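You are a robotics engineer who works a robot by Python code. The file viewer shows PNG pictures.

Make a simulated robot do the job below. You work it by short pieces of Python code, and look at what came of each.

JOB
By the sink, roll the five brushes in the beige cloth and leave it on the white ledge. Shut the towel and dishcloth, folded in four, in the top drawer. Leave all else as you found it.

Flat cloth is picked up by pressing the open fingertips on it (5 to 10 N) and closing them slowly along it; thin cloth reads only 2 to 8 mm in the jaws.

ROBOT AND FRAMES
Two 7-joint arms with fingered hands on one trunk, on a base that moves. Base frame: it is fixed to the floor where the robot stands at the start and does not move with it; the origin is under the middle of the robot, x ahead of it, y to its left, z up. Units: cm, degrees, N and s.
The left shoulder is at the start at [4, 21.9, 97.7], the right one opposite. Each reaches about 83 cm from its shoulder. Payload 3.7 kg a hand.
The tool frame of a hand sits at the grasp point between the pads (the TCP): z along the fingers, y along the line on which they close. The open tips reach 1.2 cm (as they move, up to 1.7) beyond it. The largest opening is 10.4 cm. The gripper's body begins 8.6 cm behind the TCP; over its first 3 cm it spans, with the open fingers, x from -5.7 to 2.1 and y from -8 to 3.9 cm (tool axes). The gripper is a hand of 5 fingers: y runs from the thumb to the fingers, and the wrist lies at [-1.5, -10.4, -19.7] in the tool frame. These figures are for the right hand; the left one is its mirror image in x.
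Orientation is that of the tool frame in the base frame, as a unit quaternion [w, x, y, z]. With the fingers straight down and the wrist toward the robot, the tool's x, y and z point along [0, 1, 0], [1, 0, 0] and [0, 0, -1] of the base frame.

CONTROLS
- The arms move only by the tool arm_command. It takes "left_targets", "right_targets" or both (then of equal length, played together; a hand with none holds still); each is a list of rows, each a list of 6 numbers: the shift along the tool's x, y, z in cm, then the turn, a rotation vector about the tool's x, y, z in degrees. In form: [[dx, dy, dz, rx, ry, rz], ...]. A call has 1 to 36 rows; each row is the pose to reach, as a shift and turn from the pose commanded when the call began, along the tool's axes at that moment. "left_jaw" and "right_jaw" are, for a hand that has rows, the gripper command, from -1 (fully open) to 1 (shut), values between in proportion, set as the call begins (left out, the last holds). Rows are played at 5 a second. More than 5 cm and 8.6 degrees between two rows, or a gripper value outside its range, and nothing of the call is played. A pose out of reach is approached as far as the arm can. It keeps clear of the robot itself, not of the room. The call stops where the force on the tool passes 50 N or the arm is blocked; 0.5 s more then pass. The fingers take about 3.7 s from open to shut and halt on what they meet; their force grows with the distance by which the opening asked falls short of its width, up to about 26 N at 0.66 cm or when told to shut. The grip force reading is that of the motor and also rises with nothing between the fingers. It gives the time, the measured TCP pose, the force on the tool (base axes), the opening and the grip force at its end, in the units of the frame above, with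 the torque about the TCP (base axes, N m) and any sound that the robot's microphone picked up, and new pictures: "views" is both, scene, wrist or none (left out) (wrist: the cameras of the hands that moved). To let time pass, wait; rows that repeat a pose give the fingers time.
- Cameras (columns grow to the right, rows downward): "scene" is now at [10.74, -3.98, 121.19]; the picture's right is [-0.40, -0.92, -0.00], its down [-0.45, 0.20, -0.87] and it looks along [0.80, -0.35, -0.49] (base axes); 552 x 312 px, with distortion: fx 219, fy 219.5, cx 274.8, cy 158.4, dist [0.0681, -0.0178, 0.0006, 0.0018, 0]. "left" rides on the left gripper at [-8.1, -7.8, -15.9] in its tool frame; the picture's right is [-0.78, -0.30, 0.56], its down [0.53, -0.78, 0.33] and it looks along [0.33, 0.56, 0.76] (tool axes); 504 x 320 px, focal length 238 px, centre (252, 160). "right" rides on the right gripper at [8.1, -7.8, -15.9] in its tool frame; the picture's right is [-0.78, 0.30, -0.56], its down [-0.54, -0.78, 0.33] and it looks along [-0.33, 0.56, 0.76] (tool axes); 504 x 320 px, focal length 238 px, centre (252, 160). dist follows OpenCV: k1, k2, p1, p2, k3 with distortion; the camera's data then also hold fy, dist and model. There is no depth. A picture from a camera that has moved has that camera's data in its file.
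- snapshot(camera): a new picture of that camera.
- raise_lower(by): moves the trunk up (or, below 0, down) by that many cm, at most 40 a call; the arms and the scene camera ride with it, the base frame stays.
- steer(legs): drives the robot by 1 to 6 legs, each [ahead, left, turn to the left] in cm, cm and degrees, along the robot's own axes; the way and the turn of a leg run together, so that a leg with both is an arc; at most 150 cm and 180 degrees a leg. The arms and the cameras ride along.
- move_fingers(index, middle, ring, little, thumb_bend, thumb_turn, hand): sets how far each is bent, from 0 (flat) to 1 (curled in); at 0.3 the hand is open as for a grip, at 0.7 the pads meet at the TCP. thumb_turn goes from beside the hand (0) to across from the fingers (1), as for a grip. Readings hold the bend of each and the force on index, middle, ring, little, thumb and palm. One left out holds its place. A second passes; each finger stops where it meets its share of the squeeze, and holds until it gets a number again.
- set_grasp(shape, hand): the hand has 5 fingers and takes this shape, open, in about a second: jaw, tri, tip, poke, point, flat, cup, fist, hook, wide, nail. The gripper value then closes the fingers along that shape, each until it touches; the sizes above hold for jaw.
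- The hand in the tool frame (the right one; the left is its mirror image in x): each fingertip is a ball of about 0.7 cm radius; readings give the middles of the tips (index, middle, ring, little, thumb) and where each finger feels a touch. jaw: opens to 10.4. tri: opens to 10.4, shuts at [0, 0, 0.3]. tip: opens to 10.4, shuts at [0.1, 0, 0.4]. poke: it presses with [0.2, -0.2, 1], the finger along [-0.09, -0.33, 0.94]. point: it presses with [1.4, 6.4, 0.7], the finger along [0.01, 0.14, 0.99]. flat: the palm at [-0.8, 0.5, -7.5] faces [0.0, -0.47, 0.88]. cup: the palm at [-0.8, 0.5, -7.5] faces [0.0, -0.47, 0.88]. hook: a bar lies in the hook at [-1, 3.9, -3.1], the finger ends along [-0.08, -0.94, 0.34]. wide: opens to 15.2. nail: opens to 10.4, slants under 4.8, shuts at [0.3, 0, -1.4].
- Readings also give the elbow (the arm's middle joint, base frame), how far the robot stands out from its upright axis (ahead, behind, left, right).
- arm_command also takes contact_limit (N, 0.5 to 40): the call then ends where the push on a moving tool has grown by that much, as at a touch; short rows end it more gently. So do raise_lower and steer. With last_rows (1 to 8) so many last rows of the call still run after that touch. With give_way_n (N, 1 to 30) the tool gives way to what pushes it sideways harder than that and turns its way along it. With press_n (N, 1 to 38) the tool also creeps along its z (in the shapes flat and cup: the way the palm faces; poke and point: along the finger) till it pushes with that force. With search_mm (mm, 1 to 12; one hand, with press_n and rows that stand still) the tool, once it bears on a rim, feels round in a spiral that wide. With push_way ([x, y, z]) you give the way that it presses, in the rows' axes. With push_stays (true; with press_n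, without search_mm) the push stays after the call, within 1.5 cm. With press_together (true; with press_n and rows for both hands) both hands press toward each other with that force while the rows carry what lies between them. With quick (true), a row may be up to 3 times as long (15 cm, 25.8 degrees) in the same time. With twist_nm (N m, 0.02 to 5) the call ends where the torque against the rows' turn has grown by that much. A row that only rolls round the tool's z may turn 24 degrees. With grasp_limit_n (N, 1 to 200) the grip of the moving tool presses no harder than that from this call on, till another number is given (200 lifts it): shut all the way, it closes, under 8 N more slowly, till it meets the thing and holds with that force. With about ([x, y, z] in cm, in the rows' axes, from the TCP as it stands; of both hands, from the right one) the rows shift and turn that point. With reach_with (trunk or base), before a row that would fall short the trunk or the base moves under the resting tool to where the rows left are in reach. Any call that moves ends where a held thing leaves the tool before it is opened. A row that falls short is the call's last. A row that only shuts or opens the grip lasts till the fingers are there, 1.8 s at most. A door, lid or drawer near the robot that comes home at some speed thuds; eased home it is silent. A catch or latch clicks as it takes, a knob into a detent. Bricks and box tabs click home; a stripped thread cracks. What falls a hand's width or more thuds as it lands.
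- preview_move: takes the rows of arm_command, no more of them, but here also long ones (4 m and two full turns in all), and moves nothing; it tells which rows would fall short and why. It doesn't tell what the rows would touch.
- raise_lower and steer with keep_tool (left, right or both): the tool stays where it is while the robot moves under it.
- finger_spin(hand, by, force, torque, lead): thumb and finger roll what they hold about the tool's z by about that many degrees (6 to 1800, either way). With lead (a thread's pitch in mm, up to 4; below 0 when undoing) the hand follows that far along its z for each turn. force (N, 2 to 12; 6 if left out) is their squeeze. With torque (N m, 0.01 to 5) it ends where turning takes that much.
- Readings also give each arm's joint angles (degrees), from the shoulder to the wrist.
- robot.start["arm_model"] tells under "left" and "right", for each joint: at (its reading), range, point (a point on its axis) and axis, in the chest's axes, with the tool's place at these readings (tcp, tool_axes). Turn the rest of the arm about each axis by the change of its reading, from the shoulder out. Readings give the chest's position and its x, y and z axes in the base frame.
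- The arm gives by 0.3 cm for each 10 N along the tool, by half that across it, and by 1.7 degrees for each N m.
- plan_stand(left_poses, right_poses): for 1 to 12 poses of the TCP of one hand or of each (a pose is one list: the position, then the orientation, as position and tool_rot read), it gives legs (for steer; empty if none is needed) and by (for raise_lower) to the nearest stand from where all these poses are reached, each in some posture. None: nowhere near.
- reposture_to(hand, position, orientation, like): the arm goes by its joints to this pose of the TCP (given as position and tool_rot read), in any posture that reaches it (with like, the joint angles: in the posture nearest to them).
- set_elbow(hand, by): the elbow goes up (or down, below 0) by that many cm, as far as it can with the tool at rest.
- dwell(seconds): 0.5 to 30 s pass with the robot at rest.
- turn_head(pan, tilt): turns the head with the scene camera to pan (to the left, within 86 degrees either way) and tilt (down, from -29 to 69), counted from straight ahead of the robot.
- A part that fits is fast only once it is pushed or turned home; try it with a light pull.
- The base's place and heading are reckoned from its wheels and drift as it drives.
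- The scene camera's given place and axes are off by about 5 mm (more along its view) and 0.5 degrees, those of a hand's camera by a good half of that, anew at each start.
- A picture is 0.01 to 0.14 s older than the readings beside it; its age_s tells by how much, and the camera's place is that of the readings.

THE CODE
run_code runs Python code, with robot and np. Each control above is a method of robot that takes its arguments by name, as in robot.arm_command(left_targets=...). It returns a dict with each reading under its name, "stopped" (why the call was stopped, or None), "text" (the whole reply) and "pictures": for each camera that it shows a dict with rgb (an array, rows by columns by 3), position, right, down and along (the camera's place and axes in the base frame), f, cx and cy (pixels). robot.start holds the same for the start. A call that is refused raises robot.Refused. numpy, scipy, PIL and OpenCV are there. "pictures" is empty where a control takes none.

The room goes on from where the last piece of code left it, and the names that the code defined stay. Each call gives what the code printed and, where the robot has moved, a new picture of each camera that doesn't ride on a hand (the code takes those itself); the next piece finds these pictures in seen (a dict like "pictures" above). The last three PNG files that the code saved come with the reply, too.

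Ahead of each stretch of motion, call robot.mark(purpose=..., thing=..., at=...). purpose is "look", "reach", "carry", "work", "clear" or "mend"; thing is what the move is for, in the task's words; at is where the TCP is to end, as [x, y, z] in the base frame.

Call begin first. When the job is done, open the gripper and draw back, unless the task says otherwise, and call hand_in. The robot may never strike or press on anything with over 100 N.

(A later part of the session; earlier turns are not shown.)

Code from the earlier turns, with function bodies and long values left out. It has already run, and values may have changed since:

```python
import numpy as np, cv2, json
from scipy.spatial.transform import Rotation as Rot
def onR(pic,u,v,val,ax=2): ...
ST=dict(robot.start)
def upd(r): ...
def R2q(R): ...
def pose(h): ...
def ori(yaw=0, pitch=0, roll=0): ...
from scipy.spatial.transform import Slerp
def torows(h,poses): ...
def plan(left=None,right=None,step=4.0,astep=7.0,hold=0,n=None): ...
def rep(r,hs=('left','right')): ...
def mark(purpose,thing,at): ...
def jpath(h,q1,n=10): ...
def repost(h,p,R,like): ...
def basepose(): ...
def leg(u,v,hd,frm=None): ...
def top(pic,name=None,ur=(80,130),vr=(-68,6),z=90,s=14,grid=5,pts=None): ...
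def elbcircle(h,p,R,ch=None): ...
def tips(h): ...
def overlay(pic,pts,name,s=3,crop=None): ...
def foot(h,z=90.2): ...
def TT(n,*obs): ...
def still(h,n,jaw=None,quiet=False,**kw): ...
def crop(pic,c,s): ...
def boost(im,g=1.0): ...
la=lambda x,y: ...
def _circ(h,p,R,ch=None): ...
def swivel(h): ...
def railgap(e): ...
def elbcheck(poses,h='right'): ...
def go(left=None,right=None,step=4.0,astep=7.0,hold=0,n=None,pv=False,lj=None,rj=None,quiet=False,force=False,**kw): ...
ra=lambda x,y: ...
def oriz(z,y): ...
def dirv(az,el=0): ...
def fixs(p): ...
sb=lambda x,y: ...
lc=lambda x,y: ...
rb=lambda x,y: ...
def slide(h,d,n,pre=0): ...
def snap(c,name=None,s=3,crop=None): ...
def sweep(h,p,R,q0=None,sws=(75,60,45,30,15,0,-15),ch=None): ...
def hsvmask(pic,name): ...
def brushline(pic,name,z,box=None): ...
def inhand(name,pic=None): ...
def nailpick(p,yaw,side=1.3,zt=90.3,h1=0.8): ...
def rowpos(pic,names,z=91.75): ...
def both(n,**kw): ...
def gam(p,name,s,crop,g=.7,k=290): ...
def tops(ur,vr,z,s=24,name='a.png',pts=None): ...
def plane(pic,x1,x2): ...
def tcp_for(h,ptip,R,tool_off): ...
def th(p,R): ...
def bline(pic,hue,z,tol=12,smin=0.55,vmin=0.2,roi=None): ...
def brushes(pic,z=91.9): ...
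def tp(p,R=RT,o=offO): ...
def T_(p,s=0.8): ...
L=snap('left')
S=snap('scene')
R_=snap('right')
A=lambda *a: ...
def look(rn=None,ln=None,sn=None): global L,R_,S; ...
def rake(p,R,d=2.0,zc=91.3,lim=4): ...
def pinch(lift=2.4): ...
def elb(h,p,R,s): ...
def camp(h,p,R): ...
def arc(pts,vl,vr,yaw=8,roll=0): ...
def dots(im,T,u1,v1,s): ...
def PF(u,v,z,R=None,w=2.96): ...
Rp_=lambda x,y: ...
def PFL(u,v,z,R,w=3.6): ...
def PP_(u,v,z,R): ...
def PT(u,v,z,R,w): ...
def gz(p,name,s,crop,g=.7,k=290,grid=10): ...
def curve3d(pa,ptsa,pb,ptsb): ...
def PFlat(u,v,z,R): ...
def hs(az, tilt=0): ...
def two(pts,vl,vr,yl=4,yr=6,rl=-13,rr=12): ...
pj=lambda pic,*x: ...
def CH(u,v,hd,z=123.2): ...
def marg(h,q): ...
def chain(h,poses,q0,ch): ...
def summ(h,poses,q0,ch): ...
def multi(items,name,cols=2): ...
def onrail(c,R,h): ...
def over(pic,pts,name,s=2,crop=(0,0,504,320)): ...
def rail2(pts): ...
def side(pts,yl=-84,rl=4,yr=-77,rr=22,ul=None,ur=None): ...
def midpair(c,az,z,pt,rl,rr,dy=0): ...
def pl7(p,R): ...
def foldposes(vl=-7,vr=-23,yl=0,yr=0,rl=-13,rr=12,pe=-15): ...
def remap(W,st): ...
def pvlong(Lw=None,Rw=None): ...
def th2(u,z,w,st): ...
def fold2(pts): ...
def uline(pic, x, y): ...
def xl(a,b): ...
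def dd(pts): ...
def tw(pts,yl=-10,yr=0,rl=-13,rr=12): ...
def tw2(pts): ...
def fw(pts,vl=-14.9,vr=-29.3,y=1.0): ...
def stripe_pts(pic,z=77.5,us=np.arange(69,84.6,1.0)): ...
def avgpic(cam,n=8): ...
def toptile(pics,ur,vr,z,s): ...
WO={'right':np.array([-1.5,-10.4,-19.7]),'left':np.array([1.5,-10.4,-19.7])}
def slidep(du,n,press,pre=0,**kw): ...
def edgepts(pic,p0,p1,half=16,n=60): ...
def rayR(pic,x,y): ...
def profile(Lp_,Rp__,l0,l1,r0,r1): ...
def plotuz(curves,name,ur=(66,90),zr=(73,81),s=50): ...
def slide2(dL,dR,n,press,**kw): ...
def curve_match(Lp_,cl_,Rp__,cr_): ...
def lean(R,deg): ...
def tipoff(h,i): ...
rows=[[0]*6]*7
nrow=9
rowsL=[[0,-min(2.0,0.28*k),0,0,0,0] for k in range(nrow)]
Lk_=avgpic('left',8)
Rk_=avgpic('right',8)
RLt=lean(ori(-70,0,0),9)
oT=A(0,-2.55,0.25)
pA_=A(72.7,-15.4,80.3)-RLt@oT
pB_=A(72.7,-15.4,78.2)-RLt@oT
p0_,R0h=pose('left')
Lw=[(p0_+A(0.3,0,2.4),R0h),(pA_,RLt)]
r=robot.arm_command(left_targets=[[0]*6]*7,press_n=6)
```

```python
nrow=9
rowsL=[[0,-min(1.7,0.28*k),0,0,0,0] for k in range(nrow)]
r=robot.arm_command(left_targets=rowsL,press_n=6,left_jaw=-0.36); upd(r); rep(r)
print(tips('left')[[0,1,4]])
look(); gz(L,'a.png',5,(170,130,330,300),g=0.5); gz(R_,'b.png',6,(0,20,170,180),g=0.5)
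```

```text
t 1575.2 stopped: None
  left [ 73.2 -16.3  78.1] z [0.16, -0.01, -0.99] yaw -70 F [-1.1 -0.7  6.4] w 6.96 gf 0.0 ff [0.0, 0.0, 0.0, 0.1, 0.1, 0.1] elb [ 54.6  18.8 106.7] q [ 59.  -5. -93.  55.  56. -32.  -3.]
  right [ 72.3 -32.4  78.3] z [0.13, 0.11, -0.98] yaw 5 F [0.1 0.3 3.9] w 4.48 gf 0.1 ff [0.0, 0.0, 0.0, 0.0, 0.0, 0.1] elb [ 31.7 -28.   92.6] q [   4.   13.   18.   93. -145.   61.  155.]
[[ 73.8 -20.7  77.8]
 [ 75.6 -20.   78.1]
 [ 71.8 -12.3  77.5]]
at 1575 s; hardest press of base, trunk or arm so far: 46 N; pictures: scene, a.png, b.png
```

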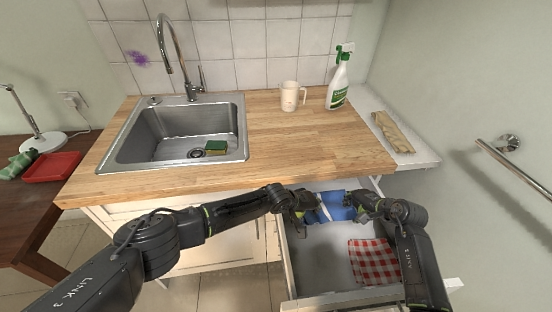

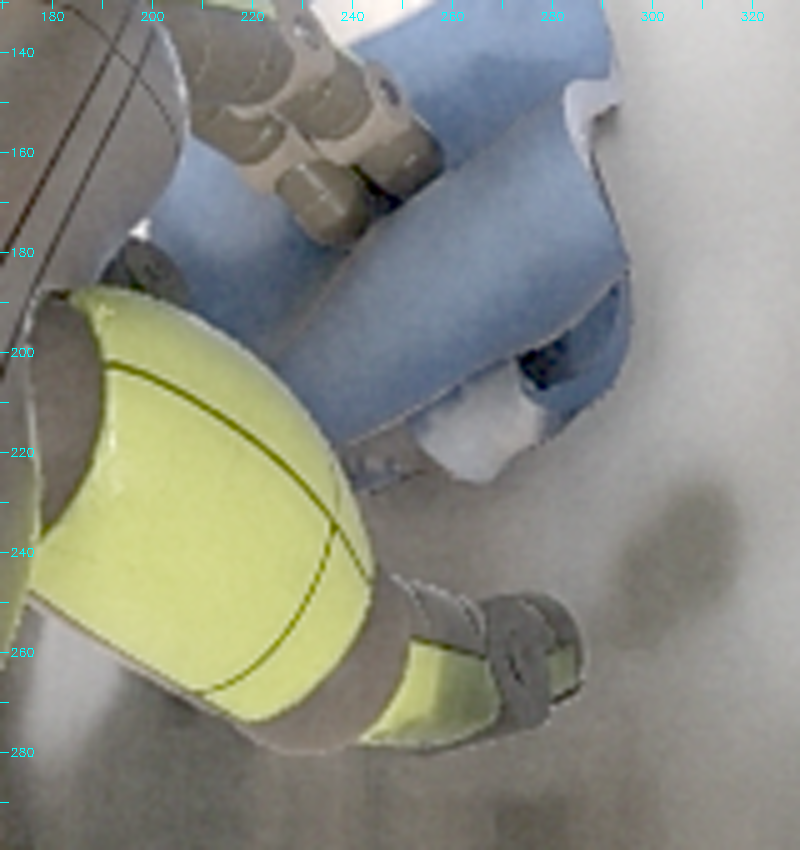

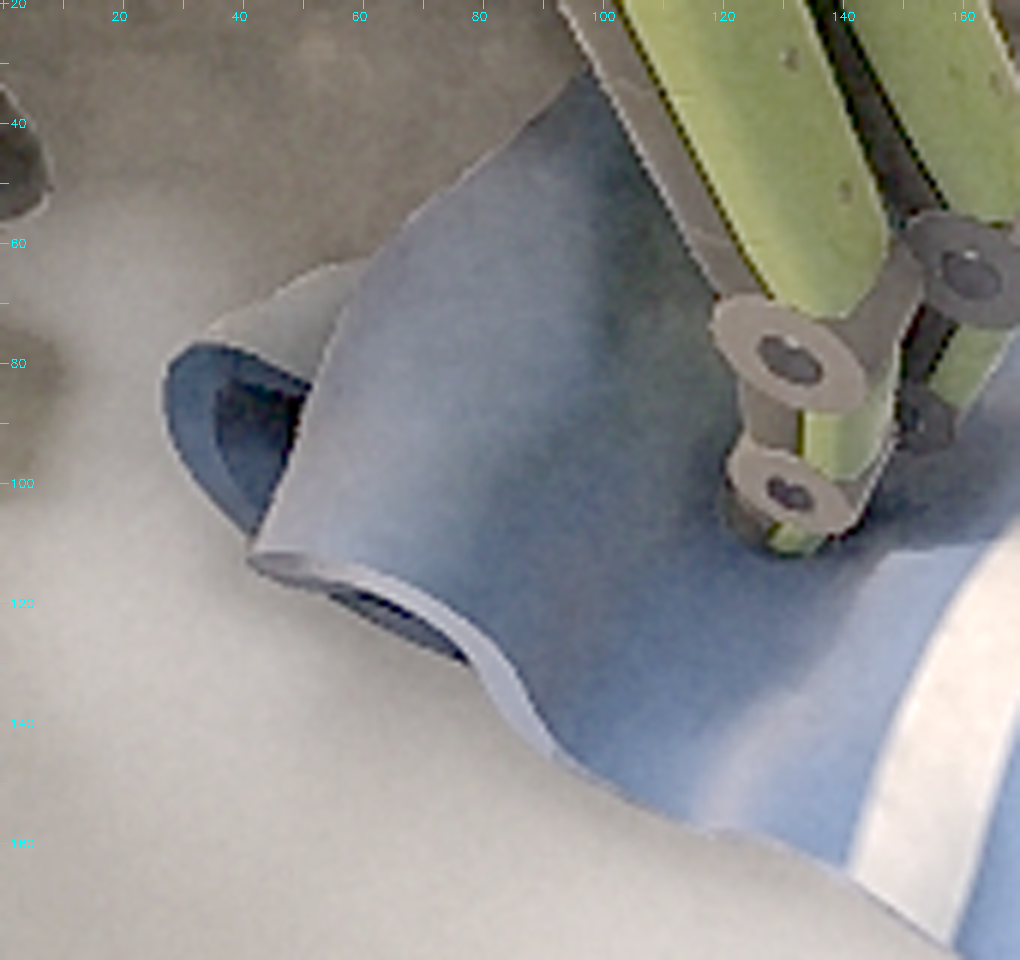

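```python
pl_,Rl_=pose('left'); pr_,Rr_=pose('right')
Lw=[(pl_+A(-0.5,0,3),Rl_),(A(69,-13.5,88),lean(ori(-55,5,0),14))]
Rw=[(pr_+A(-1.2,0,3),ori(5,10,7)),(A(67,-31.5,87),ori(3,24,10))]
print(pvlong(Lw,Rw))
mark('clear','towel',Rw[-1][0])
r=go(left=Lw,right=Rw,step=2)
Lm_=avgpic('left',4); Rm_=avgpic('right',4); Sm_=avgpic('scene',4); look()
gz(Lm_,'a.png',4,(140,60,380,300),g=0.6); gz(Rm_,'b.png',4,(20,60,300,280),g=0.6); gz(Sm_,'c.png',9,(280,175,380,245))
```

```text
every row is in reach
left fingertips at the last pose, as now bent (base frame): [[67.2, -28.0, 88.0], [68.8, -27.1, 88.4], [66.6, -21.4, 93.3], [67.3, -20.7, 94.2], [64.5, -19.9, 86.5]]
right fingertips at the last pose, as now bent (base frame): [[64.2, -40.6, 87.9], [64.2, -42.4, 87.5], [58.4, -44.4, 91.2], [58.0, -45.6, 91.5], [58.8, -40.9, 85.3]]
t 1577.2 stopped: None
  left [ 69.  -13.4  87.7] z [0.29, -0.06, -0.96] yaw -57 F [-2.1  0.5 -0.1] w 6.92 gf 0.0 ff [0.1, 0.1, 0.0, 0.0, 0.1, 0.0] elb [ 54.   26.3 105.3] q [ 56.   8. -86.  94.  19. -54.  36.]
  right [ 67.1 -31.5  86.8] z [0.39, 0.19, -0.9] yaw 3 F [-0.3 -0.5  0.7] w 4.36 gf 0.0 ff [0.1, 0.1, 0.0, 0.0, 0.0, 0.0] elb [ 23.9 -26.1  92.1] q [ -10.    9.   28.  115. -131.   58.  152.]
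at 1577 s; hardest press of base, trunk or arm so far: 46 N; pictures: scene, a.png, b.png, c.png
```

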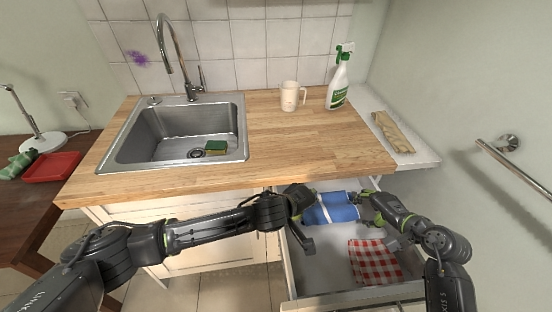

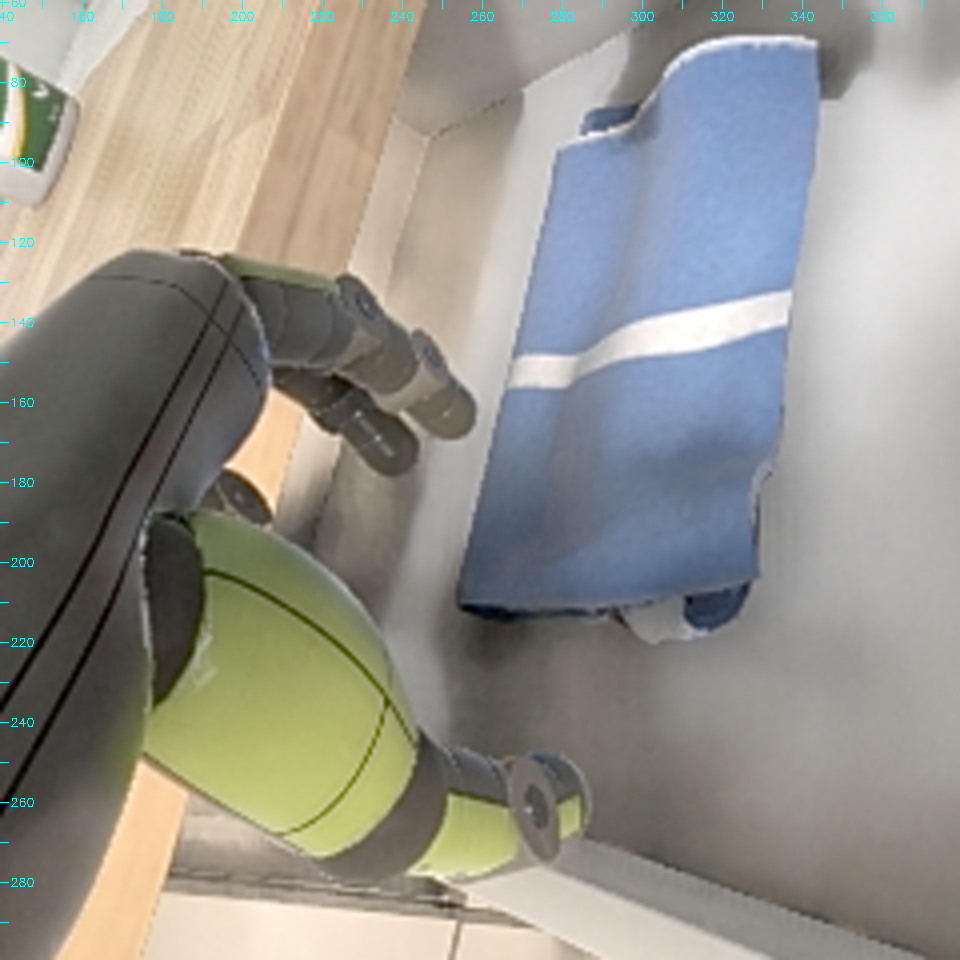

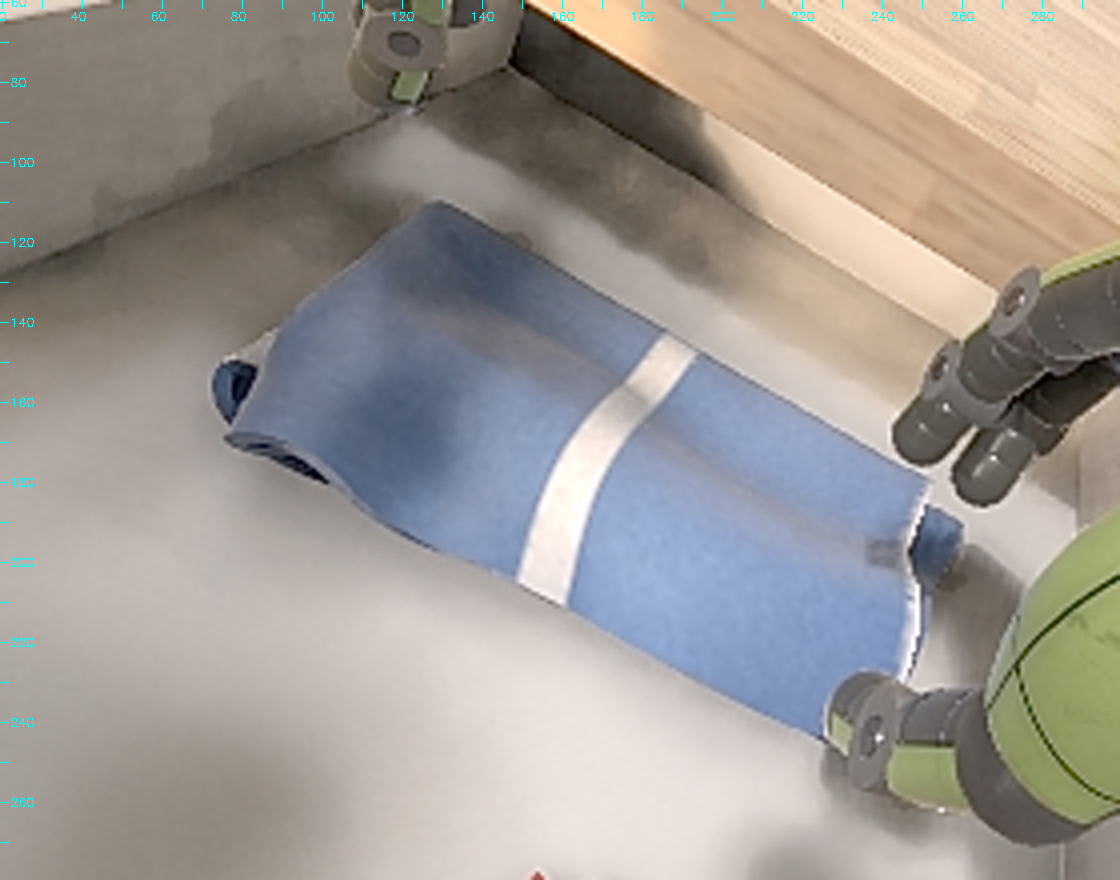

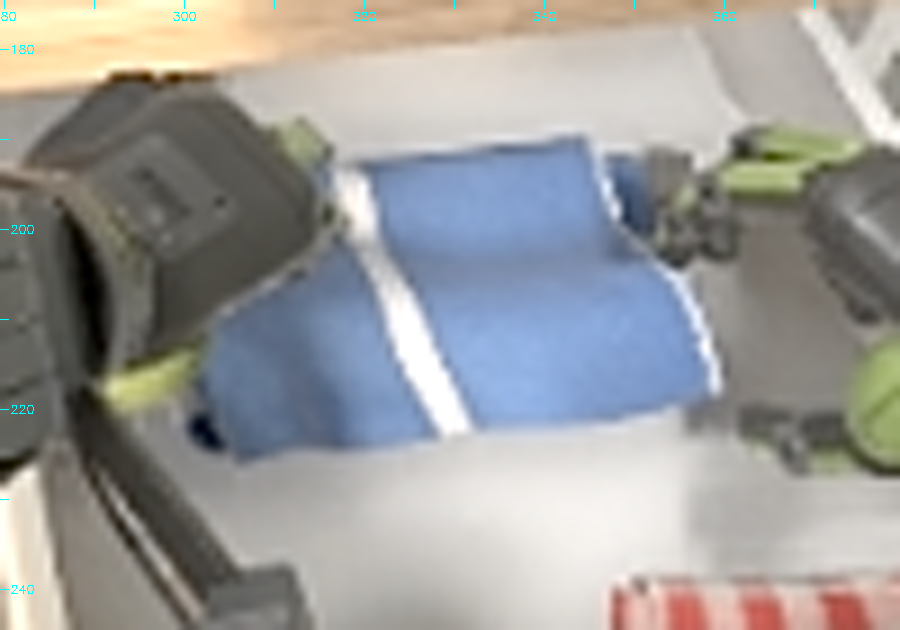

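```python
print(TT('top cornerL',(Lm_,329,204),(Rm_,76,169),(Sm_,306,225.5)))
print(TT('top cornerR',(Lm_,344,70),(Sm_,359.5,218)))
print(TT('top stripe',(Lm_,337,137),(Rm_,155,207),(Sm_,330.5,222.7)))
print(TT('fold stripe',(Lm_,267,152),(Rm_,190,145),(Sm_,318.5,193)))
print(TT('foldR',(Lm_,279,97),(Rm_,252,180),(Sm_,345,189.7)))
print(TT('foldL',(Lm_,254,210),(Rm_,129,109)))
print(TT('crestR',(Lm_,313,72),(Rm_,249,214),(Sm_,354.5,205)))
print(TT('valleyR',(Lm_,298,91),(Rm_,247,197),(Sm_,348.3,199.5)))
print(TT('lowR back',(Lm_,287,86),(Rm_,260,191)))
pf=profile(Lm_,Rm_,(337,137),(267,152),(155,207),(190,145))
try:
    plotuz([(pf[0],(255,0,0)),(pf[1],(255,0,255))],'a.png',zr=(74,83))
except Exception as e_: print(e_)
```

```text
top cornerL [ 70.2 -15.8  76.8] [0.71, 0.32, 0.68]
[ 70.2 -15.8  76.8]
top cornerR [ 68.8 -32.6  79.4] [0.33, 0.33]
[ 68.8 -32.6  79.4]
top stripe [ 70.2 -24.3  77. ] [0.55, 0.51, 0.8]
[ 70.2 -24.3  77. ]
fold stripe [ 81.7 -23.4  78.2] [0.64, 0.46, 0.81]
[ 81.7 -23.4  78.2]
foldR [ 81.5 -33.7  78.4] [0.5, 0.56, 0.92]
[ 81.5 -33.7  78.4]
foldL [ 80.3 -14.6  79.3] [0.43, 0.43]
[ 80.3 -14.6  79.3]
crestR [ 73.5 -33.8  79.9] [0.6, 0.6, 1.11]
[ 73.5 -33.8  79.9]
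valleyR [ 77.3 -33.4  78.3] [0.44, 0.79, 1.01]
[ 77.3 -33.4  78.3]
lowR back [ 79.9 -35.7  78.6] [0.25, 0.25]
[ 79.9 -35.7  78.6]
at 1577 s; hardest press of base, trunk or arm so far: 46 N; pictures: a.png
```

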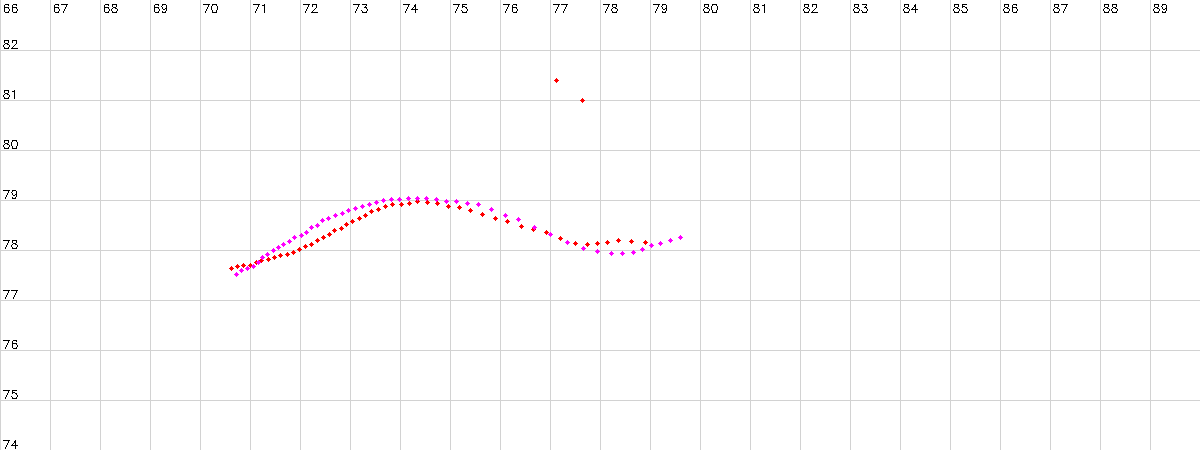

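```python
Rw=[(A(62,-32,92.5),ori(2,36,8)),(A(52,-32,94),ori(0,45,4)),(A(43,-31,93.5),ori(0,51,0)),(A(38.5,-28,87),ori(0,56,0)),(A(38.4,-25.3,81),ori(0,62,0))]
Lw=[(A(67,-10,95),lean(ori(-50,8,0),14)),(A(65,-2,100),ori(-40,22,0)),(A(63,6,102),ori(-32,26,0)),(A(62,13,103),ori(-25,30,0)),(A(62,18,103),ori(-20,32,0))]
print(pvlong(Lw,Rw))
print(pvlong(None,Rw+[(A(42.6,-24.9,79),ori(0,62,0)),(A(60,-25,79.1),ori(0,66,0)),(A(80.9,-25,79.2),ori(0,72,0))]))
ps=[]
prev=pose('right')
for p_,R_h in Rw+[(A(42.6,-24.9,79),ori(0,62,0)),(A(60,-25,79.1),ori(0,66,0)),(A(80.9,-25,79.2),ori(0,72,0))]:
    sl_=Slerp([0,1],Rot.from_matrix([prev[1],R_h]))
    for t_ in (1/3,2/3,1): ps.append((prev[0]*(1-t_)+p_*t_,sl_(t_).as_matrix()))
    prev=(p_,R_h)
e_,m_,ch_=summ('right',ps,np.array(ST['right_joint angles']),None)
print(e_,m_)
for (p_,R_h),(q_,er) in zip(ps,ch_): print(np.round(p_,1),np.round(p_+R_h@WO['right'],1),np.round(q_),round(er,2))
print(robot.start['arm_model']['right']['range'], ST['stands out'])
```

```text
left hand would fall short: row 4, 5 (row 4: joint 4 at its end (1 is at the shoulder); short by 6.7 cm and 8.0 degrees; the last pose is in reach with the trunk moved by -25.0 cm; with reach_with the robot looks for a place from which the rows are in reach)
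right hand would fall short: row 3 (row 3: the arm would meet the robot's body; short by 0.6 cm and 0.0 degrees; another posture of the arm reaches the last pose; with reach_with the robot looks for a place from which the rows are in reach)
left fingertips at the last pose, as now bent (base frame): [[66.8, 5.9, 104.8], [67.7, 7.4, 104.8], [62.1, 12.3, 107.2], [62.2, 13.5, 107.8], [60.8, 10.2, 100.4]]
right fingertips at the last pose, a
right hand would fall short: row 3 (row 3: the arm would meet the robot's body; short by 0.6 cm and 0.0 degrees; another posture of the arm reaches the last pose; with reach_with the robot looks for a place from which the rows are in reach)
right fingertips at the last pose, as now bent (base frame): [[77.5, -36.2, 81.9], [77.2, -37.9, 81.9], [70.2, -38.5, 80.3], [69.5, -39.5, 80.4], [75.4, -36.8, 76.3]]
2.4744953339868693e-05 2.0000000000000036
[ 65.4 -31.7  88.7] [ 47.4 -37.2 100.8] [ -14.    8.   31.  119. -127.   56.  150.] 0.0
[ 63.7 -31.8  90.6] [ 44.9 -37.  101.4] [ -18.    6.   33.  124. -123.   53.  147.] 0.0
[ 62.  -32.   92.5] [ 42.4 -36.9 102. ] [ -22.    5.   36.  127. -117.   51.  143.] 0.0
[ 58.7 -32.   93. ] [ 38.5 -36.2 101.5] [ -29.    1.   39.  131. -110.   47.  135.] 0.0
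[ 55.3 -32.   93.5] [ 34.6 -35.5 101. ] [ -35.   -4.   42.  134. -100.   45.  125.] 0.0
[ 52. -32.  94.] [ 30.8 -34.9 100.5] [-40. -11.  46. 135. -88.  46. 113.] 0.0
[ 49.  -31.7  93.8] [ 27.6 -34.1  99.6] [-43. -17.  49. 134. -79.  49. 102.] 0.0
[ 46.  -31.3  93.7] [ 24.3 -33.3  98.7] [-47. -21.  51. 133. -69.  52.  91.] 0.0
[ 43.  -31.   93.5] [ 21.1 -32.5  97.8] [-56. -21.  47. 131. -55.  51.  77.] 0.0
[ 41.5 -30.   91.3] [ 19.5 -31.5  95. ] [-58. -21.  43. 126. -47.  53.  66.] 0.0
[ 40.  -29.   89.2] [ 17.9 -30.5  92.2] [-59. -21.  40. 120. -42.  57.  58.] 0.0
[ 38.5 -28.   87. ] [ 16.4 -29.5  89.4] [-59. -21.  39. 113. -38.  61.  51.] 0.0
[ 38.5 -27.1  85. ] [ 16.2 -28.6  86.6] [-57. -21.  38. 108. -37.  65.  46.] 0.0
[ 38.4 -26.2  83. ] [ 16.2 -27.7  83.8] [-54. -21.  37. 102. -36.  69.  42.] 0.0
[ 38.4 -25.3  81. ] [ 16.1 -26.8  81.1] [-50. -21.  37.  95. -35.  73.  38.] 0.0
[ 39.8 -25.2  80.3] [ 17.5 -26.7  80.4] [-48. -20.  37.  94. -36.  72.  38.] 0.0
[ 41.2 -25.   79.7] [ 18.9 -26.5  79.7] [-46. -20.  36.  93. -37.  70.  38.] 0.0
[ 42.6 -24.9  79. ] [ 20.3 -26.4  79.1] [-44. -20.  36.  92. -37.  69.  37.] 0.0
[ 48.4 -24.9  79. ] [ 26.1 -26.4  78.6] [-38. -18.  34.  93. -40.  63.  38.] 0.0
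[ 54.2 -25.   79.1] [ 31.9 -26.5  78.1] [-31. -17.  32.  91. -42.  58.  38.] 0.0
[ 60.  -25.   79.1] [ 37.8 -26.5  77.6] [-23. -15.  31.  87. -43.  54.  37.] 0.0
[ 67.  -25.   79.1] [ 44.8 -26.5  76.9] [-12. -13.  31.  79. -44.  52.  34.] 0.0
[ 73.9 -25.   79.2] [ 51.9 -26.5  76.1] [  0. -10.  31.  67. -43.  52.  30.] 0.0
[ 80.9 -25.   79.2] [ 59.  -26.5  75.4] [ 14.  -6.  33.  48. -41.  56.  23.] 0.0
[[-66.0, 170.0], [-23.0, 147.0], [-147.0, 147.0], [2.0, 144.0], [-164.0, 164.0], [-115.0, 115.0], [-172.0, 172.0]] [50.0, 29.0, 30.0, 45.0]
at 1577 s; hardest press of base, trunk or arm so far: 46 N; pictures: scene
```

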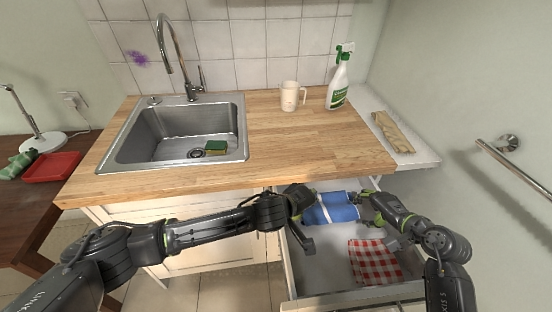

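```python
Lw=[(A(68,-10,95),lean(ori(-50,8,0),14)),(A(70,-2,99.5),ori(-40,22,0)),(A(71,6,101),ori(-32,24,0)),(A(71.5,12,101),ori(-25,25,0)),(A(72,16,101),ori(-20,25,0))]
print(pvlong(Lw,None))
tail=[(A(42.6,-24.9,79),ori(0,62,0)),(A(60,-25,79.1),ori(0,66,0)),(A(80.9,-25,79.2),ori(0,72,0))]
cands={
'a':[(A(62,-33,92),ori(8,36,8)),(A(52,-34,92.5),ori(14,45,4)),(A(43,-33,92),ori(16,51,0)),(A(38.5,-29,87),ori(12,56,0)),(A(38.4,-25.3,81),ori(4,62,0))],
'b':[(A(62,-33,92),ori(8,36,8)),(A(52,-33,92.5),ori(18,45,4)),(A(43,-31,92),ori(24,51,0)),(A(38.5,-28,87),ori(20,56,0)),(A(38.4,-25.3,81),ori(8,62,0))],
'c':[(A(62,-33,92),ori(4,36,8)),(A(52,-36,92.5),ori(6,45,4)),(A(43,-36,92),ori(6,51,0)),(A(38.5,-32,87),ori(6,56,0)),(A(38.4,-27,81),ori(2,62,0))]}
for k_,W_ in cands.items(): print(k_); print(pvlong(None,W_+tail))
```

```text
every row is in reach
left fingertips at the last pose, as now bent (base frame): [[76.6, 2.3, 102.4], [77.4, 3.9, 102.4], [72.1, 8.6, 105.6], [72.3, 9.7, 106.2], [70.1, 6.8, 98.8]]
a
every row is in reach
right fingertips at the last pose, as now bent (base frame): [[77.5, -36.2, 81.9], [77.2, -37.9, 81.9], [70.2, -38.5, 80.3], [69.5, -39.5, 80.4], [75.4, -36.8, 76.3]]
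b
every row is in reach
right fingertips at the last pose, as now bent (base frame): [[77.5, -36.2, 81.9], [77.2, -37.9, 81.9], [70.2, -38.5, 80.3], [69.5, -39.5, 80.4], [75.4, -36.8, 76.3]]
c
every row is in reach
right fingertips at the last pose, as now bent (base frame): [[77.5, -36.2, 81.9], [77.2, -37.9, 81.9], [70.2, -38.5, 80.3], [69.5, -39.5, 80.4], [75.4, -36.8, 76.3]]
at 1577 s; hardest press of base, trunk or arm so far: 46 N; pictures: scene
```

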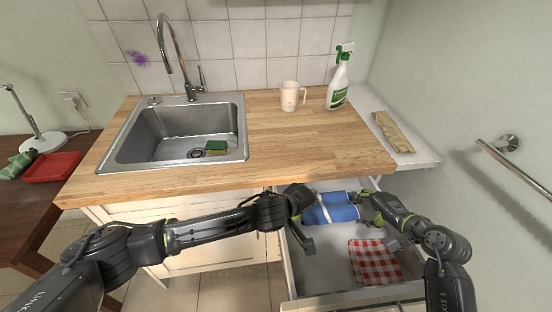

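```python
Rw=cands['a']
mark('reach','top drawer handle',Rw[-1][0])
r=go(left=Lw,right=Rw,step=3.5,lj=-1,rj=0.13)
look()
print(tips('right')[[0,1,4]])
gz(S,'a.png',2,(0,0,552,312)); gz(R_,'b.png',2,(0,0,504,320))
```

```text
t 1581.0 stopped: None
  left [ 71.8  16.2 101. ] z [0.4, -0.15, -0.91] yaw -20 F [-2.2  0.3 -0.1] w 10.3 gf 0.0 ff [0.0, 0.0, 0.0, 0.1, 0.0, 0.0] elb [ 42.1  49.4 111.1] q [ 47.  57. -60. 131.  19. -57.  58.]
  right [ 38.2 -25.3  81. ] z [0.88, 0.06, -0.47] yaw 4 F [-1.  -0.5  2.3] w 4.42 gf 0.1 ff [0.1, 0.0, 0.1, 0.0, 0.0, 0.0] elb [  3.  -15.  103.7] q [-55. -11.  28.  94. -26.  70.  32.]
[[ 39.9 -24.3  83.3]
 [ 40.1 -26.   83.4]
 [ 37.  -25.4  78.1]]
at 1581 s; hardest press of base, trunk or arm so far: 46 N; pictures: scene, a.png, b.png
```

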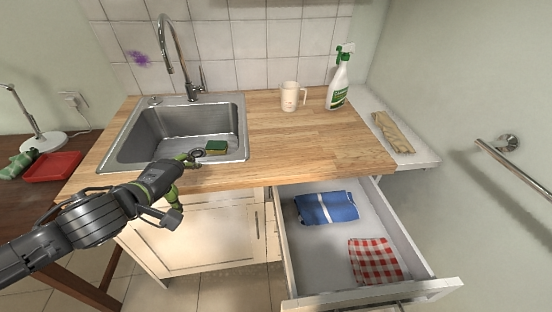

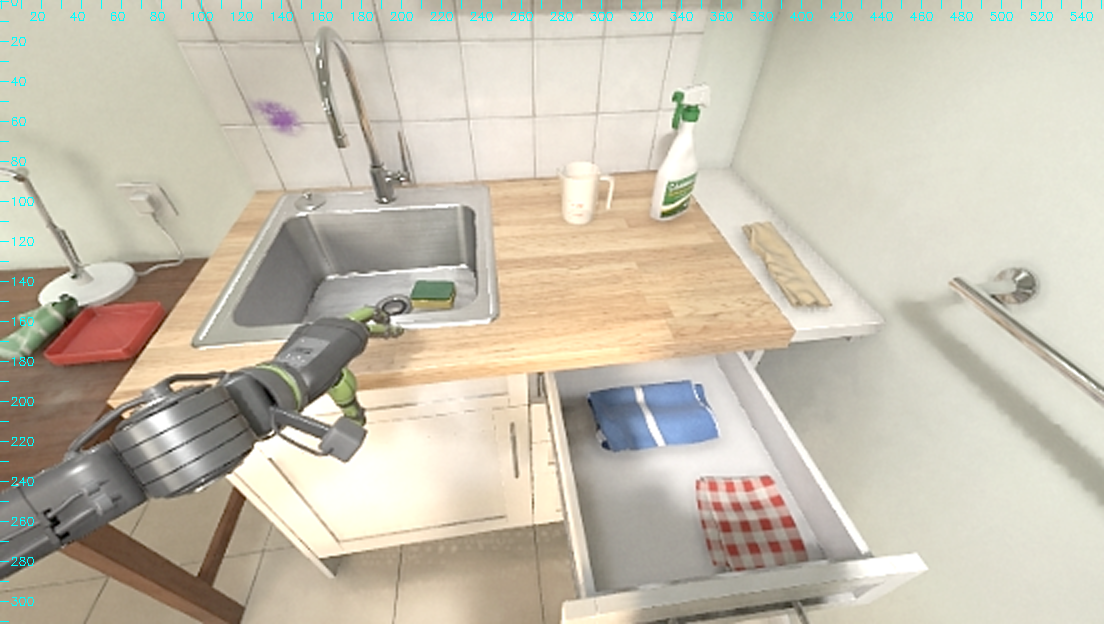

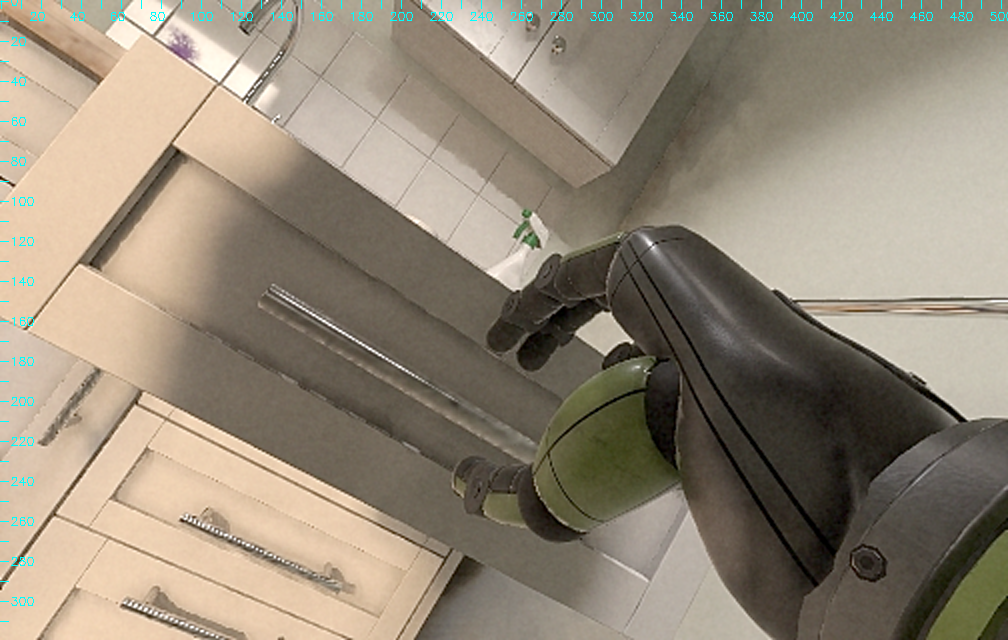

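```python
for v_ in (-15.2,-20,-25): print(v_,pj(R_,42.0,v_,79.4))
print(onR(R_,132,147,42.0,ax=0),onR(R_,200,185,42.0,ax=0),onR(R_,262,221,42.0,ax=0))
Sn_=avgpic('scene',6)
gz(Sn_,'a.png',8,(280,180,420,300))
print(onR(Sn_,400,302,79.4))
```

```text
-15.2 (np.float64(131.42688950026803), np.float64(147.10656689036477))
-20 (np.float64(181.575475551407), np.float64(176.9431391494356))
-25 (np.float64(227.76919191324737), np.float64(204.4267087707125))
[ 42.  -15.2  79.4] [ 42.  -21.8  79.6] [ 42.  -28.9  79.7]
[ 45.7 -32.3  79.4]
at 1581 s; hardest press of base, trunk or arm so far: 46 N; pictures: a.png
```

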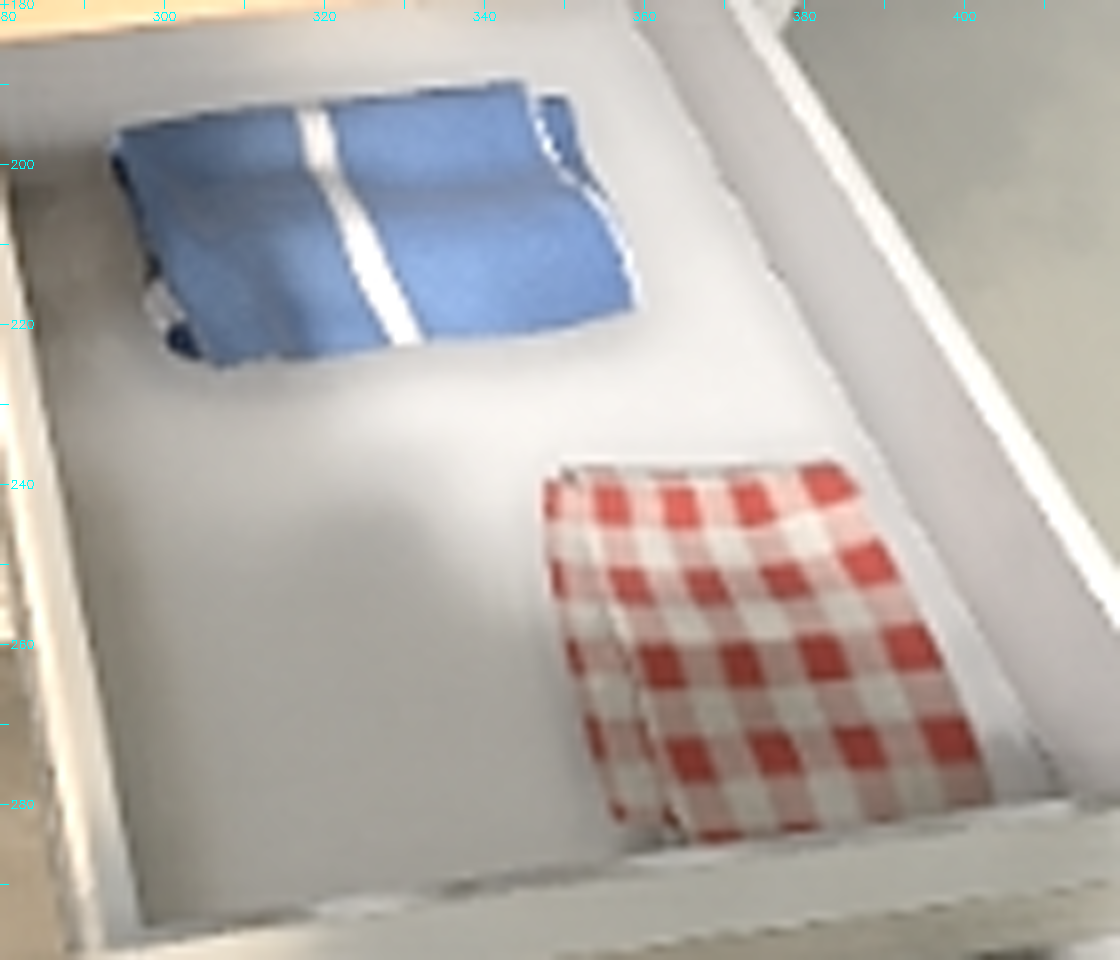

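```python
Pg=A(42.4,-24.9,79.2)
mark('reach','top drawer handle',Pg)
r=go(right=[(Pg,ori(0,62,0))],step=1.2,quiet=True)
r=robot.arm_command(right_targets=[[0]*6]*8,right_jaw=1,grasp_limit_n=15); upd(r); rep(r)
assert 0.6<ST['right_grip_width']<1.8, ST['right_grip_width']
p0_,R0h=pose('right')
N_=22; ss=[(1-np.cos(np.pi*(k+1)/N_))/2 for k in range(N_)]
Pe=A(77.5,-25,79.25)
rows=[]
for s_ in ss:
    p_=p0_*(1-s_)+Pe*s_; R_h=ori(0,62+9*s_,0)
    rows.append(list(R0h.T@(p_-p0_))+list(np.degrees(Rot.from_matrix(R0h.T@R_h).as_rotvec())))
print(robot.preview_move(right_targets=rows)['text'][:200])
mark('work','top drawer',A(80.7,-25,79.25))
r=robot.arm_command(right_targets=rows); upd(r); rep(r); print(r['text'][:400])
look(); gz(S,'a.png',2,(0,0,552,312)); gz(R_,'b.png',2,(0,0,504,320))
```

```text
t 1585.5 stopped: None
  left [ 71.8  16.2 101. ] z [0.4, -0.15, -0.91] yaw -20 F [-2.   0.6 -0.1] w 10.3 gf 0.1 ff [0.0, 0.0, 0.0, 0.0, 0.0, 0.1] elb [ 42.1  49.4 111.1] q [ 47.  57. -60. 131.  19. -57.  58.]
  right [ 42.7 -24.9  79.3] z [0.88, 0.01, -0.47] yaw -1 F [3.6 0.2 3.1] w 0.0 gf 15.5 ff [11.4, 4.4, 0.0, 0.0, 13.9, 0.0] elb [  4.4 -16.5 101.8] q [-51.  -8.  20.  93. -19.  62.  24.]
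Traceback (most recent call last):
  File "code529", line 5, in <module>
    assert 0.6<ST['right_grip_width']<1.8, ST['right_grip_width']
           ^^^^^^^^^^^^^^^^^^^^^^^^^^^^^^
AssertionError: 0.0
at 1586 s; hardest press of base, trunk or arm so far: 46 N; pictures: scene
```

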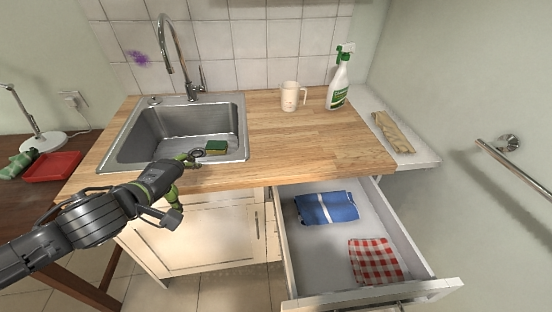

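```python
look(); gz(R_,'a.png',4,(110,100,340,290)); print(tips('right')[[0,1,4]], ST['right_touch'])
print(onR(R_,132,147,-15.2,ax=1)); print(pj(R_,42,-15.2,79.4),pj(R_,42,-25,79.5))
```

```text
[[ 43.4 -23.9  79.5]
 [ 43.1 -25.8  79.4]
 [ 42.5 -24.9  78.5]] [[0.85, 0.43, -0.65], [-0.85, 0.12, -0.11], None, None, [-0.03, -0.65, -0.5]]
[ 45.3 -15.2  78. ]
(np.float64(138.37282435681686), np.float64(129.97162752223988)) (np.float64(256.42316690920103), np.float64(200.30961768330877))
at 1586 s; hardest press of base, trunk or arm so far: 46 N; pictures: a.png
```

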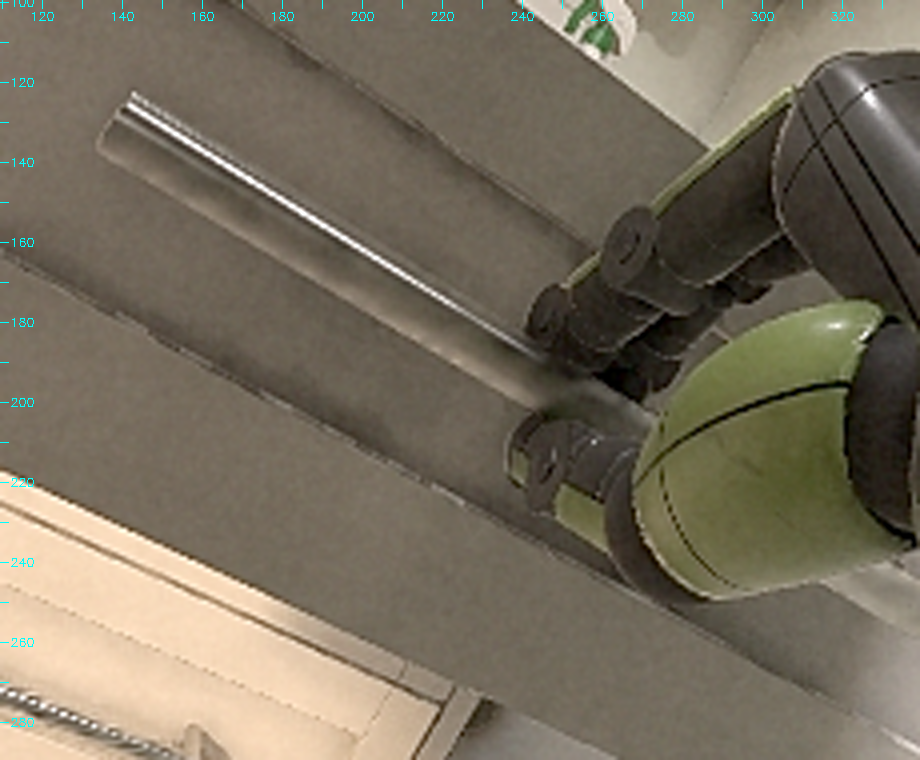

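```python
p0_,R0h=pose('right')
N_=22; ss=[(1-np.cos(np.pi*(k+1)/N_))/2 for k in range(N_)]
Pe=A(77.8,-25,79.2)
rows=[]
for s_ in ss:
    p_=p0_*(1-s_)+Pe*s_; R_h=ori(0,62+9*s_,0)
    rows.append(list(R0h.T@(p_-p0_))+list(np.degrees(Rot.from_matrix(R0h.T@R_h).as_rotvec())))
pvt=robot.preview_move(right_targets=rows)['text']; print(pvt[:100]); assert 'every row' in pvt
mark('work','top drawer',A(80.9,-25,79.2))
r=robot.arm_command(right_targets=rows); upd(r); rep(r); print([l for l in r['text'].split('\n') if 'sound' in l.lower() or 'heard' in l.lower()])
look(); gz(S,'a.png',2,(0,0,552,312)); gz(R_,'b.png',2,(0,0,504,320))
```

```text
every row is in reach
right fingertips at the last pose, as now bent (base frame): [[73.6, -35.8, 79
t 1590.2 stopped: None
  left [ 71.9  16.2 101. ] z [0.4, -0.15, -0.91] yaw -20 F [-2.2  0.7 -0.2] w 10.3 gf 0.0 ff [0.0, 0.1, 0.0, 0.0, 0.0, 0.1] elb [ 42.1  49.4 111.1] q [ 47.  57. -60. 131.  19. -57.  58.]
  right [ 77.5 -25.2  78.9] z [0.94, -0.01, -0.33] yaw 1 F [-5.1  0.2  2.6] w 0.0 gf 15.1 ff [0.1, 0.1, 0.0, 0.0, 0.4, 0.0] elb [ 30.9 -25.3  91.9] q [ 2. 10. -4. 58.  9. 48.  2.]
[]
at 1590 s; hardest press of base, trunk or arm so far: 46 N; pictures: scene, a.png, b.png
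```

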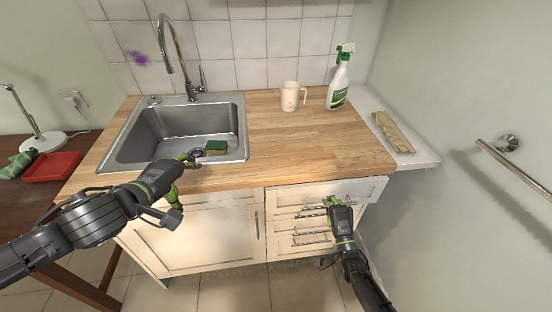

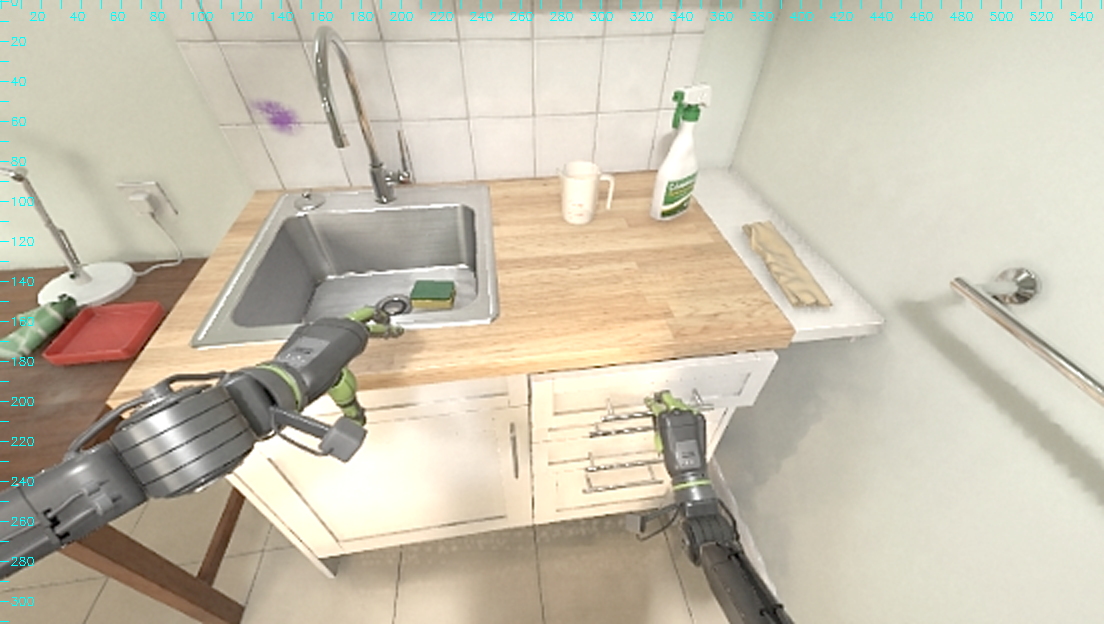

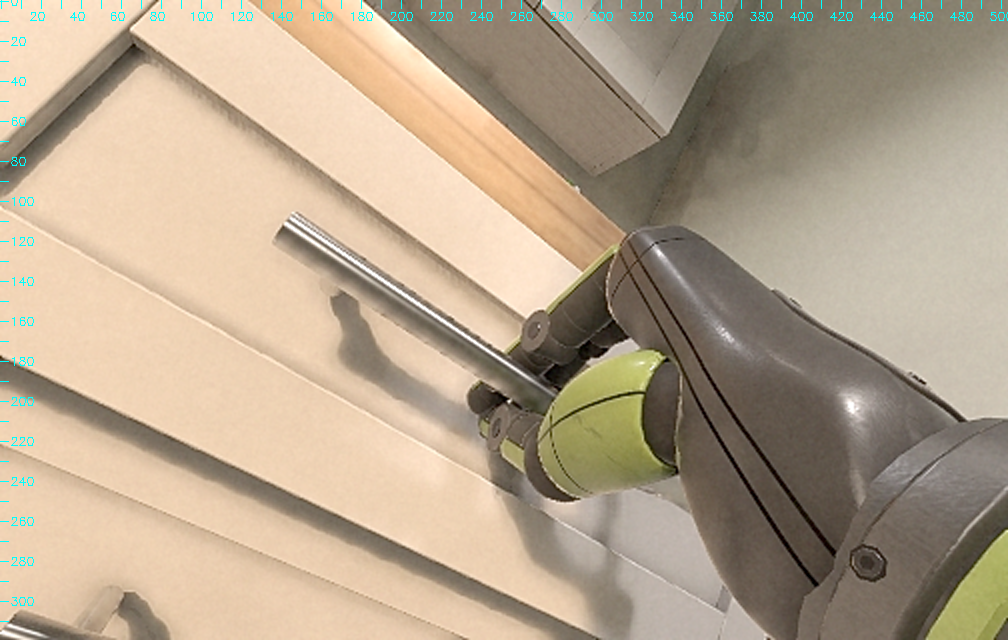

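```python
print('bar',onR(R_,141,112,-15.2,ax=1))
p0_,R0h=pose('right')
rows=[list(R0h.T@A(0.45*(k+1),0,0.02*(k+1)))+[0,0,0] for k in range(16)]
print(robot.preview_move(right_targets=rows)['text'][:100])
mark('work','top drawer',A(83,-25,79.2))
r=robot.arm_command(right_targets=rows,contact_limit=9); upd(r); rep(r); print(r['text'][:300]); print([l for l in r['text'].split('\n') if 'sound' in l.lower() or 'heard' in l.lower()])
look(); gz(S,'a.png',5,(240,160,420,290)); gz(R_,'b.png',2,(0,0,504,320))
```

```text
bar [ 75.  -15.2  79.4]
every row is in reach
right fingertips at the last pose, as now bent (base frame): [[80.3, -37.0, 79
t 1593.6 stopped: stopped in row 15 (right hand): the force on the tool changed by as much as was asked; the commanded pose now lies on the row's line, as far along as the tool got
  left [ 71.9  16.1 101. ] z [0.4, -0.15, -0.91] yaw -20 F [-2.1  0.3 -0.4] w 10.3 gf 0.0 ff [0.0, 0.0, 0.0, 0.1, 0.0, 0.0] elb [ 42.   49.5 111.1] q [ 47.  57. -60. 131.  19. -57.  58.]
  right [ 83.2 -25.2  79.1] z [0.95, -0.01, -0.32] yaw 1 F [-4.5  0.3  2.7] w 0.0 gf 15.6 ff [0.0, 0.0, 0.0, 0.1, 4.5, 0.0] elb [ 37.5 -24.8  93.2] q [14.  9. -6. 43.  8. 51.  3.]
time_s: 1593.6
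left_position: [73.56, 5.08, 100.96]
left_tool_rot: [0.188, 0.84, 0.497, 0.108]
left_ft_force: [-2.0, 0.6, -0.4]
left_wrist_torque: [-0.11, -0.21, 0.12]
left_grip_width: 10.3
left_gripper_force: 0.0
left_shape: tri
left_bend: [0.31, 0.3, 0.95, 0.96, 0.3, 0.97]
left_finger forces: [0.0
['heard: click']
at 1594 s; hardest press of base, trunk or arm so far: 46 N; pictures: scene, a.png, b.png
```

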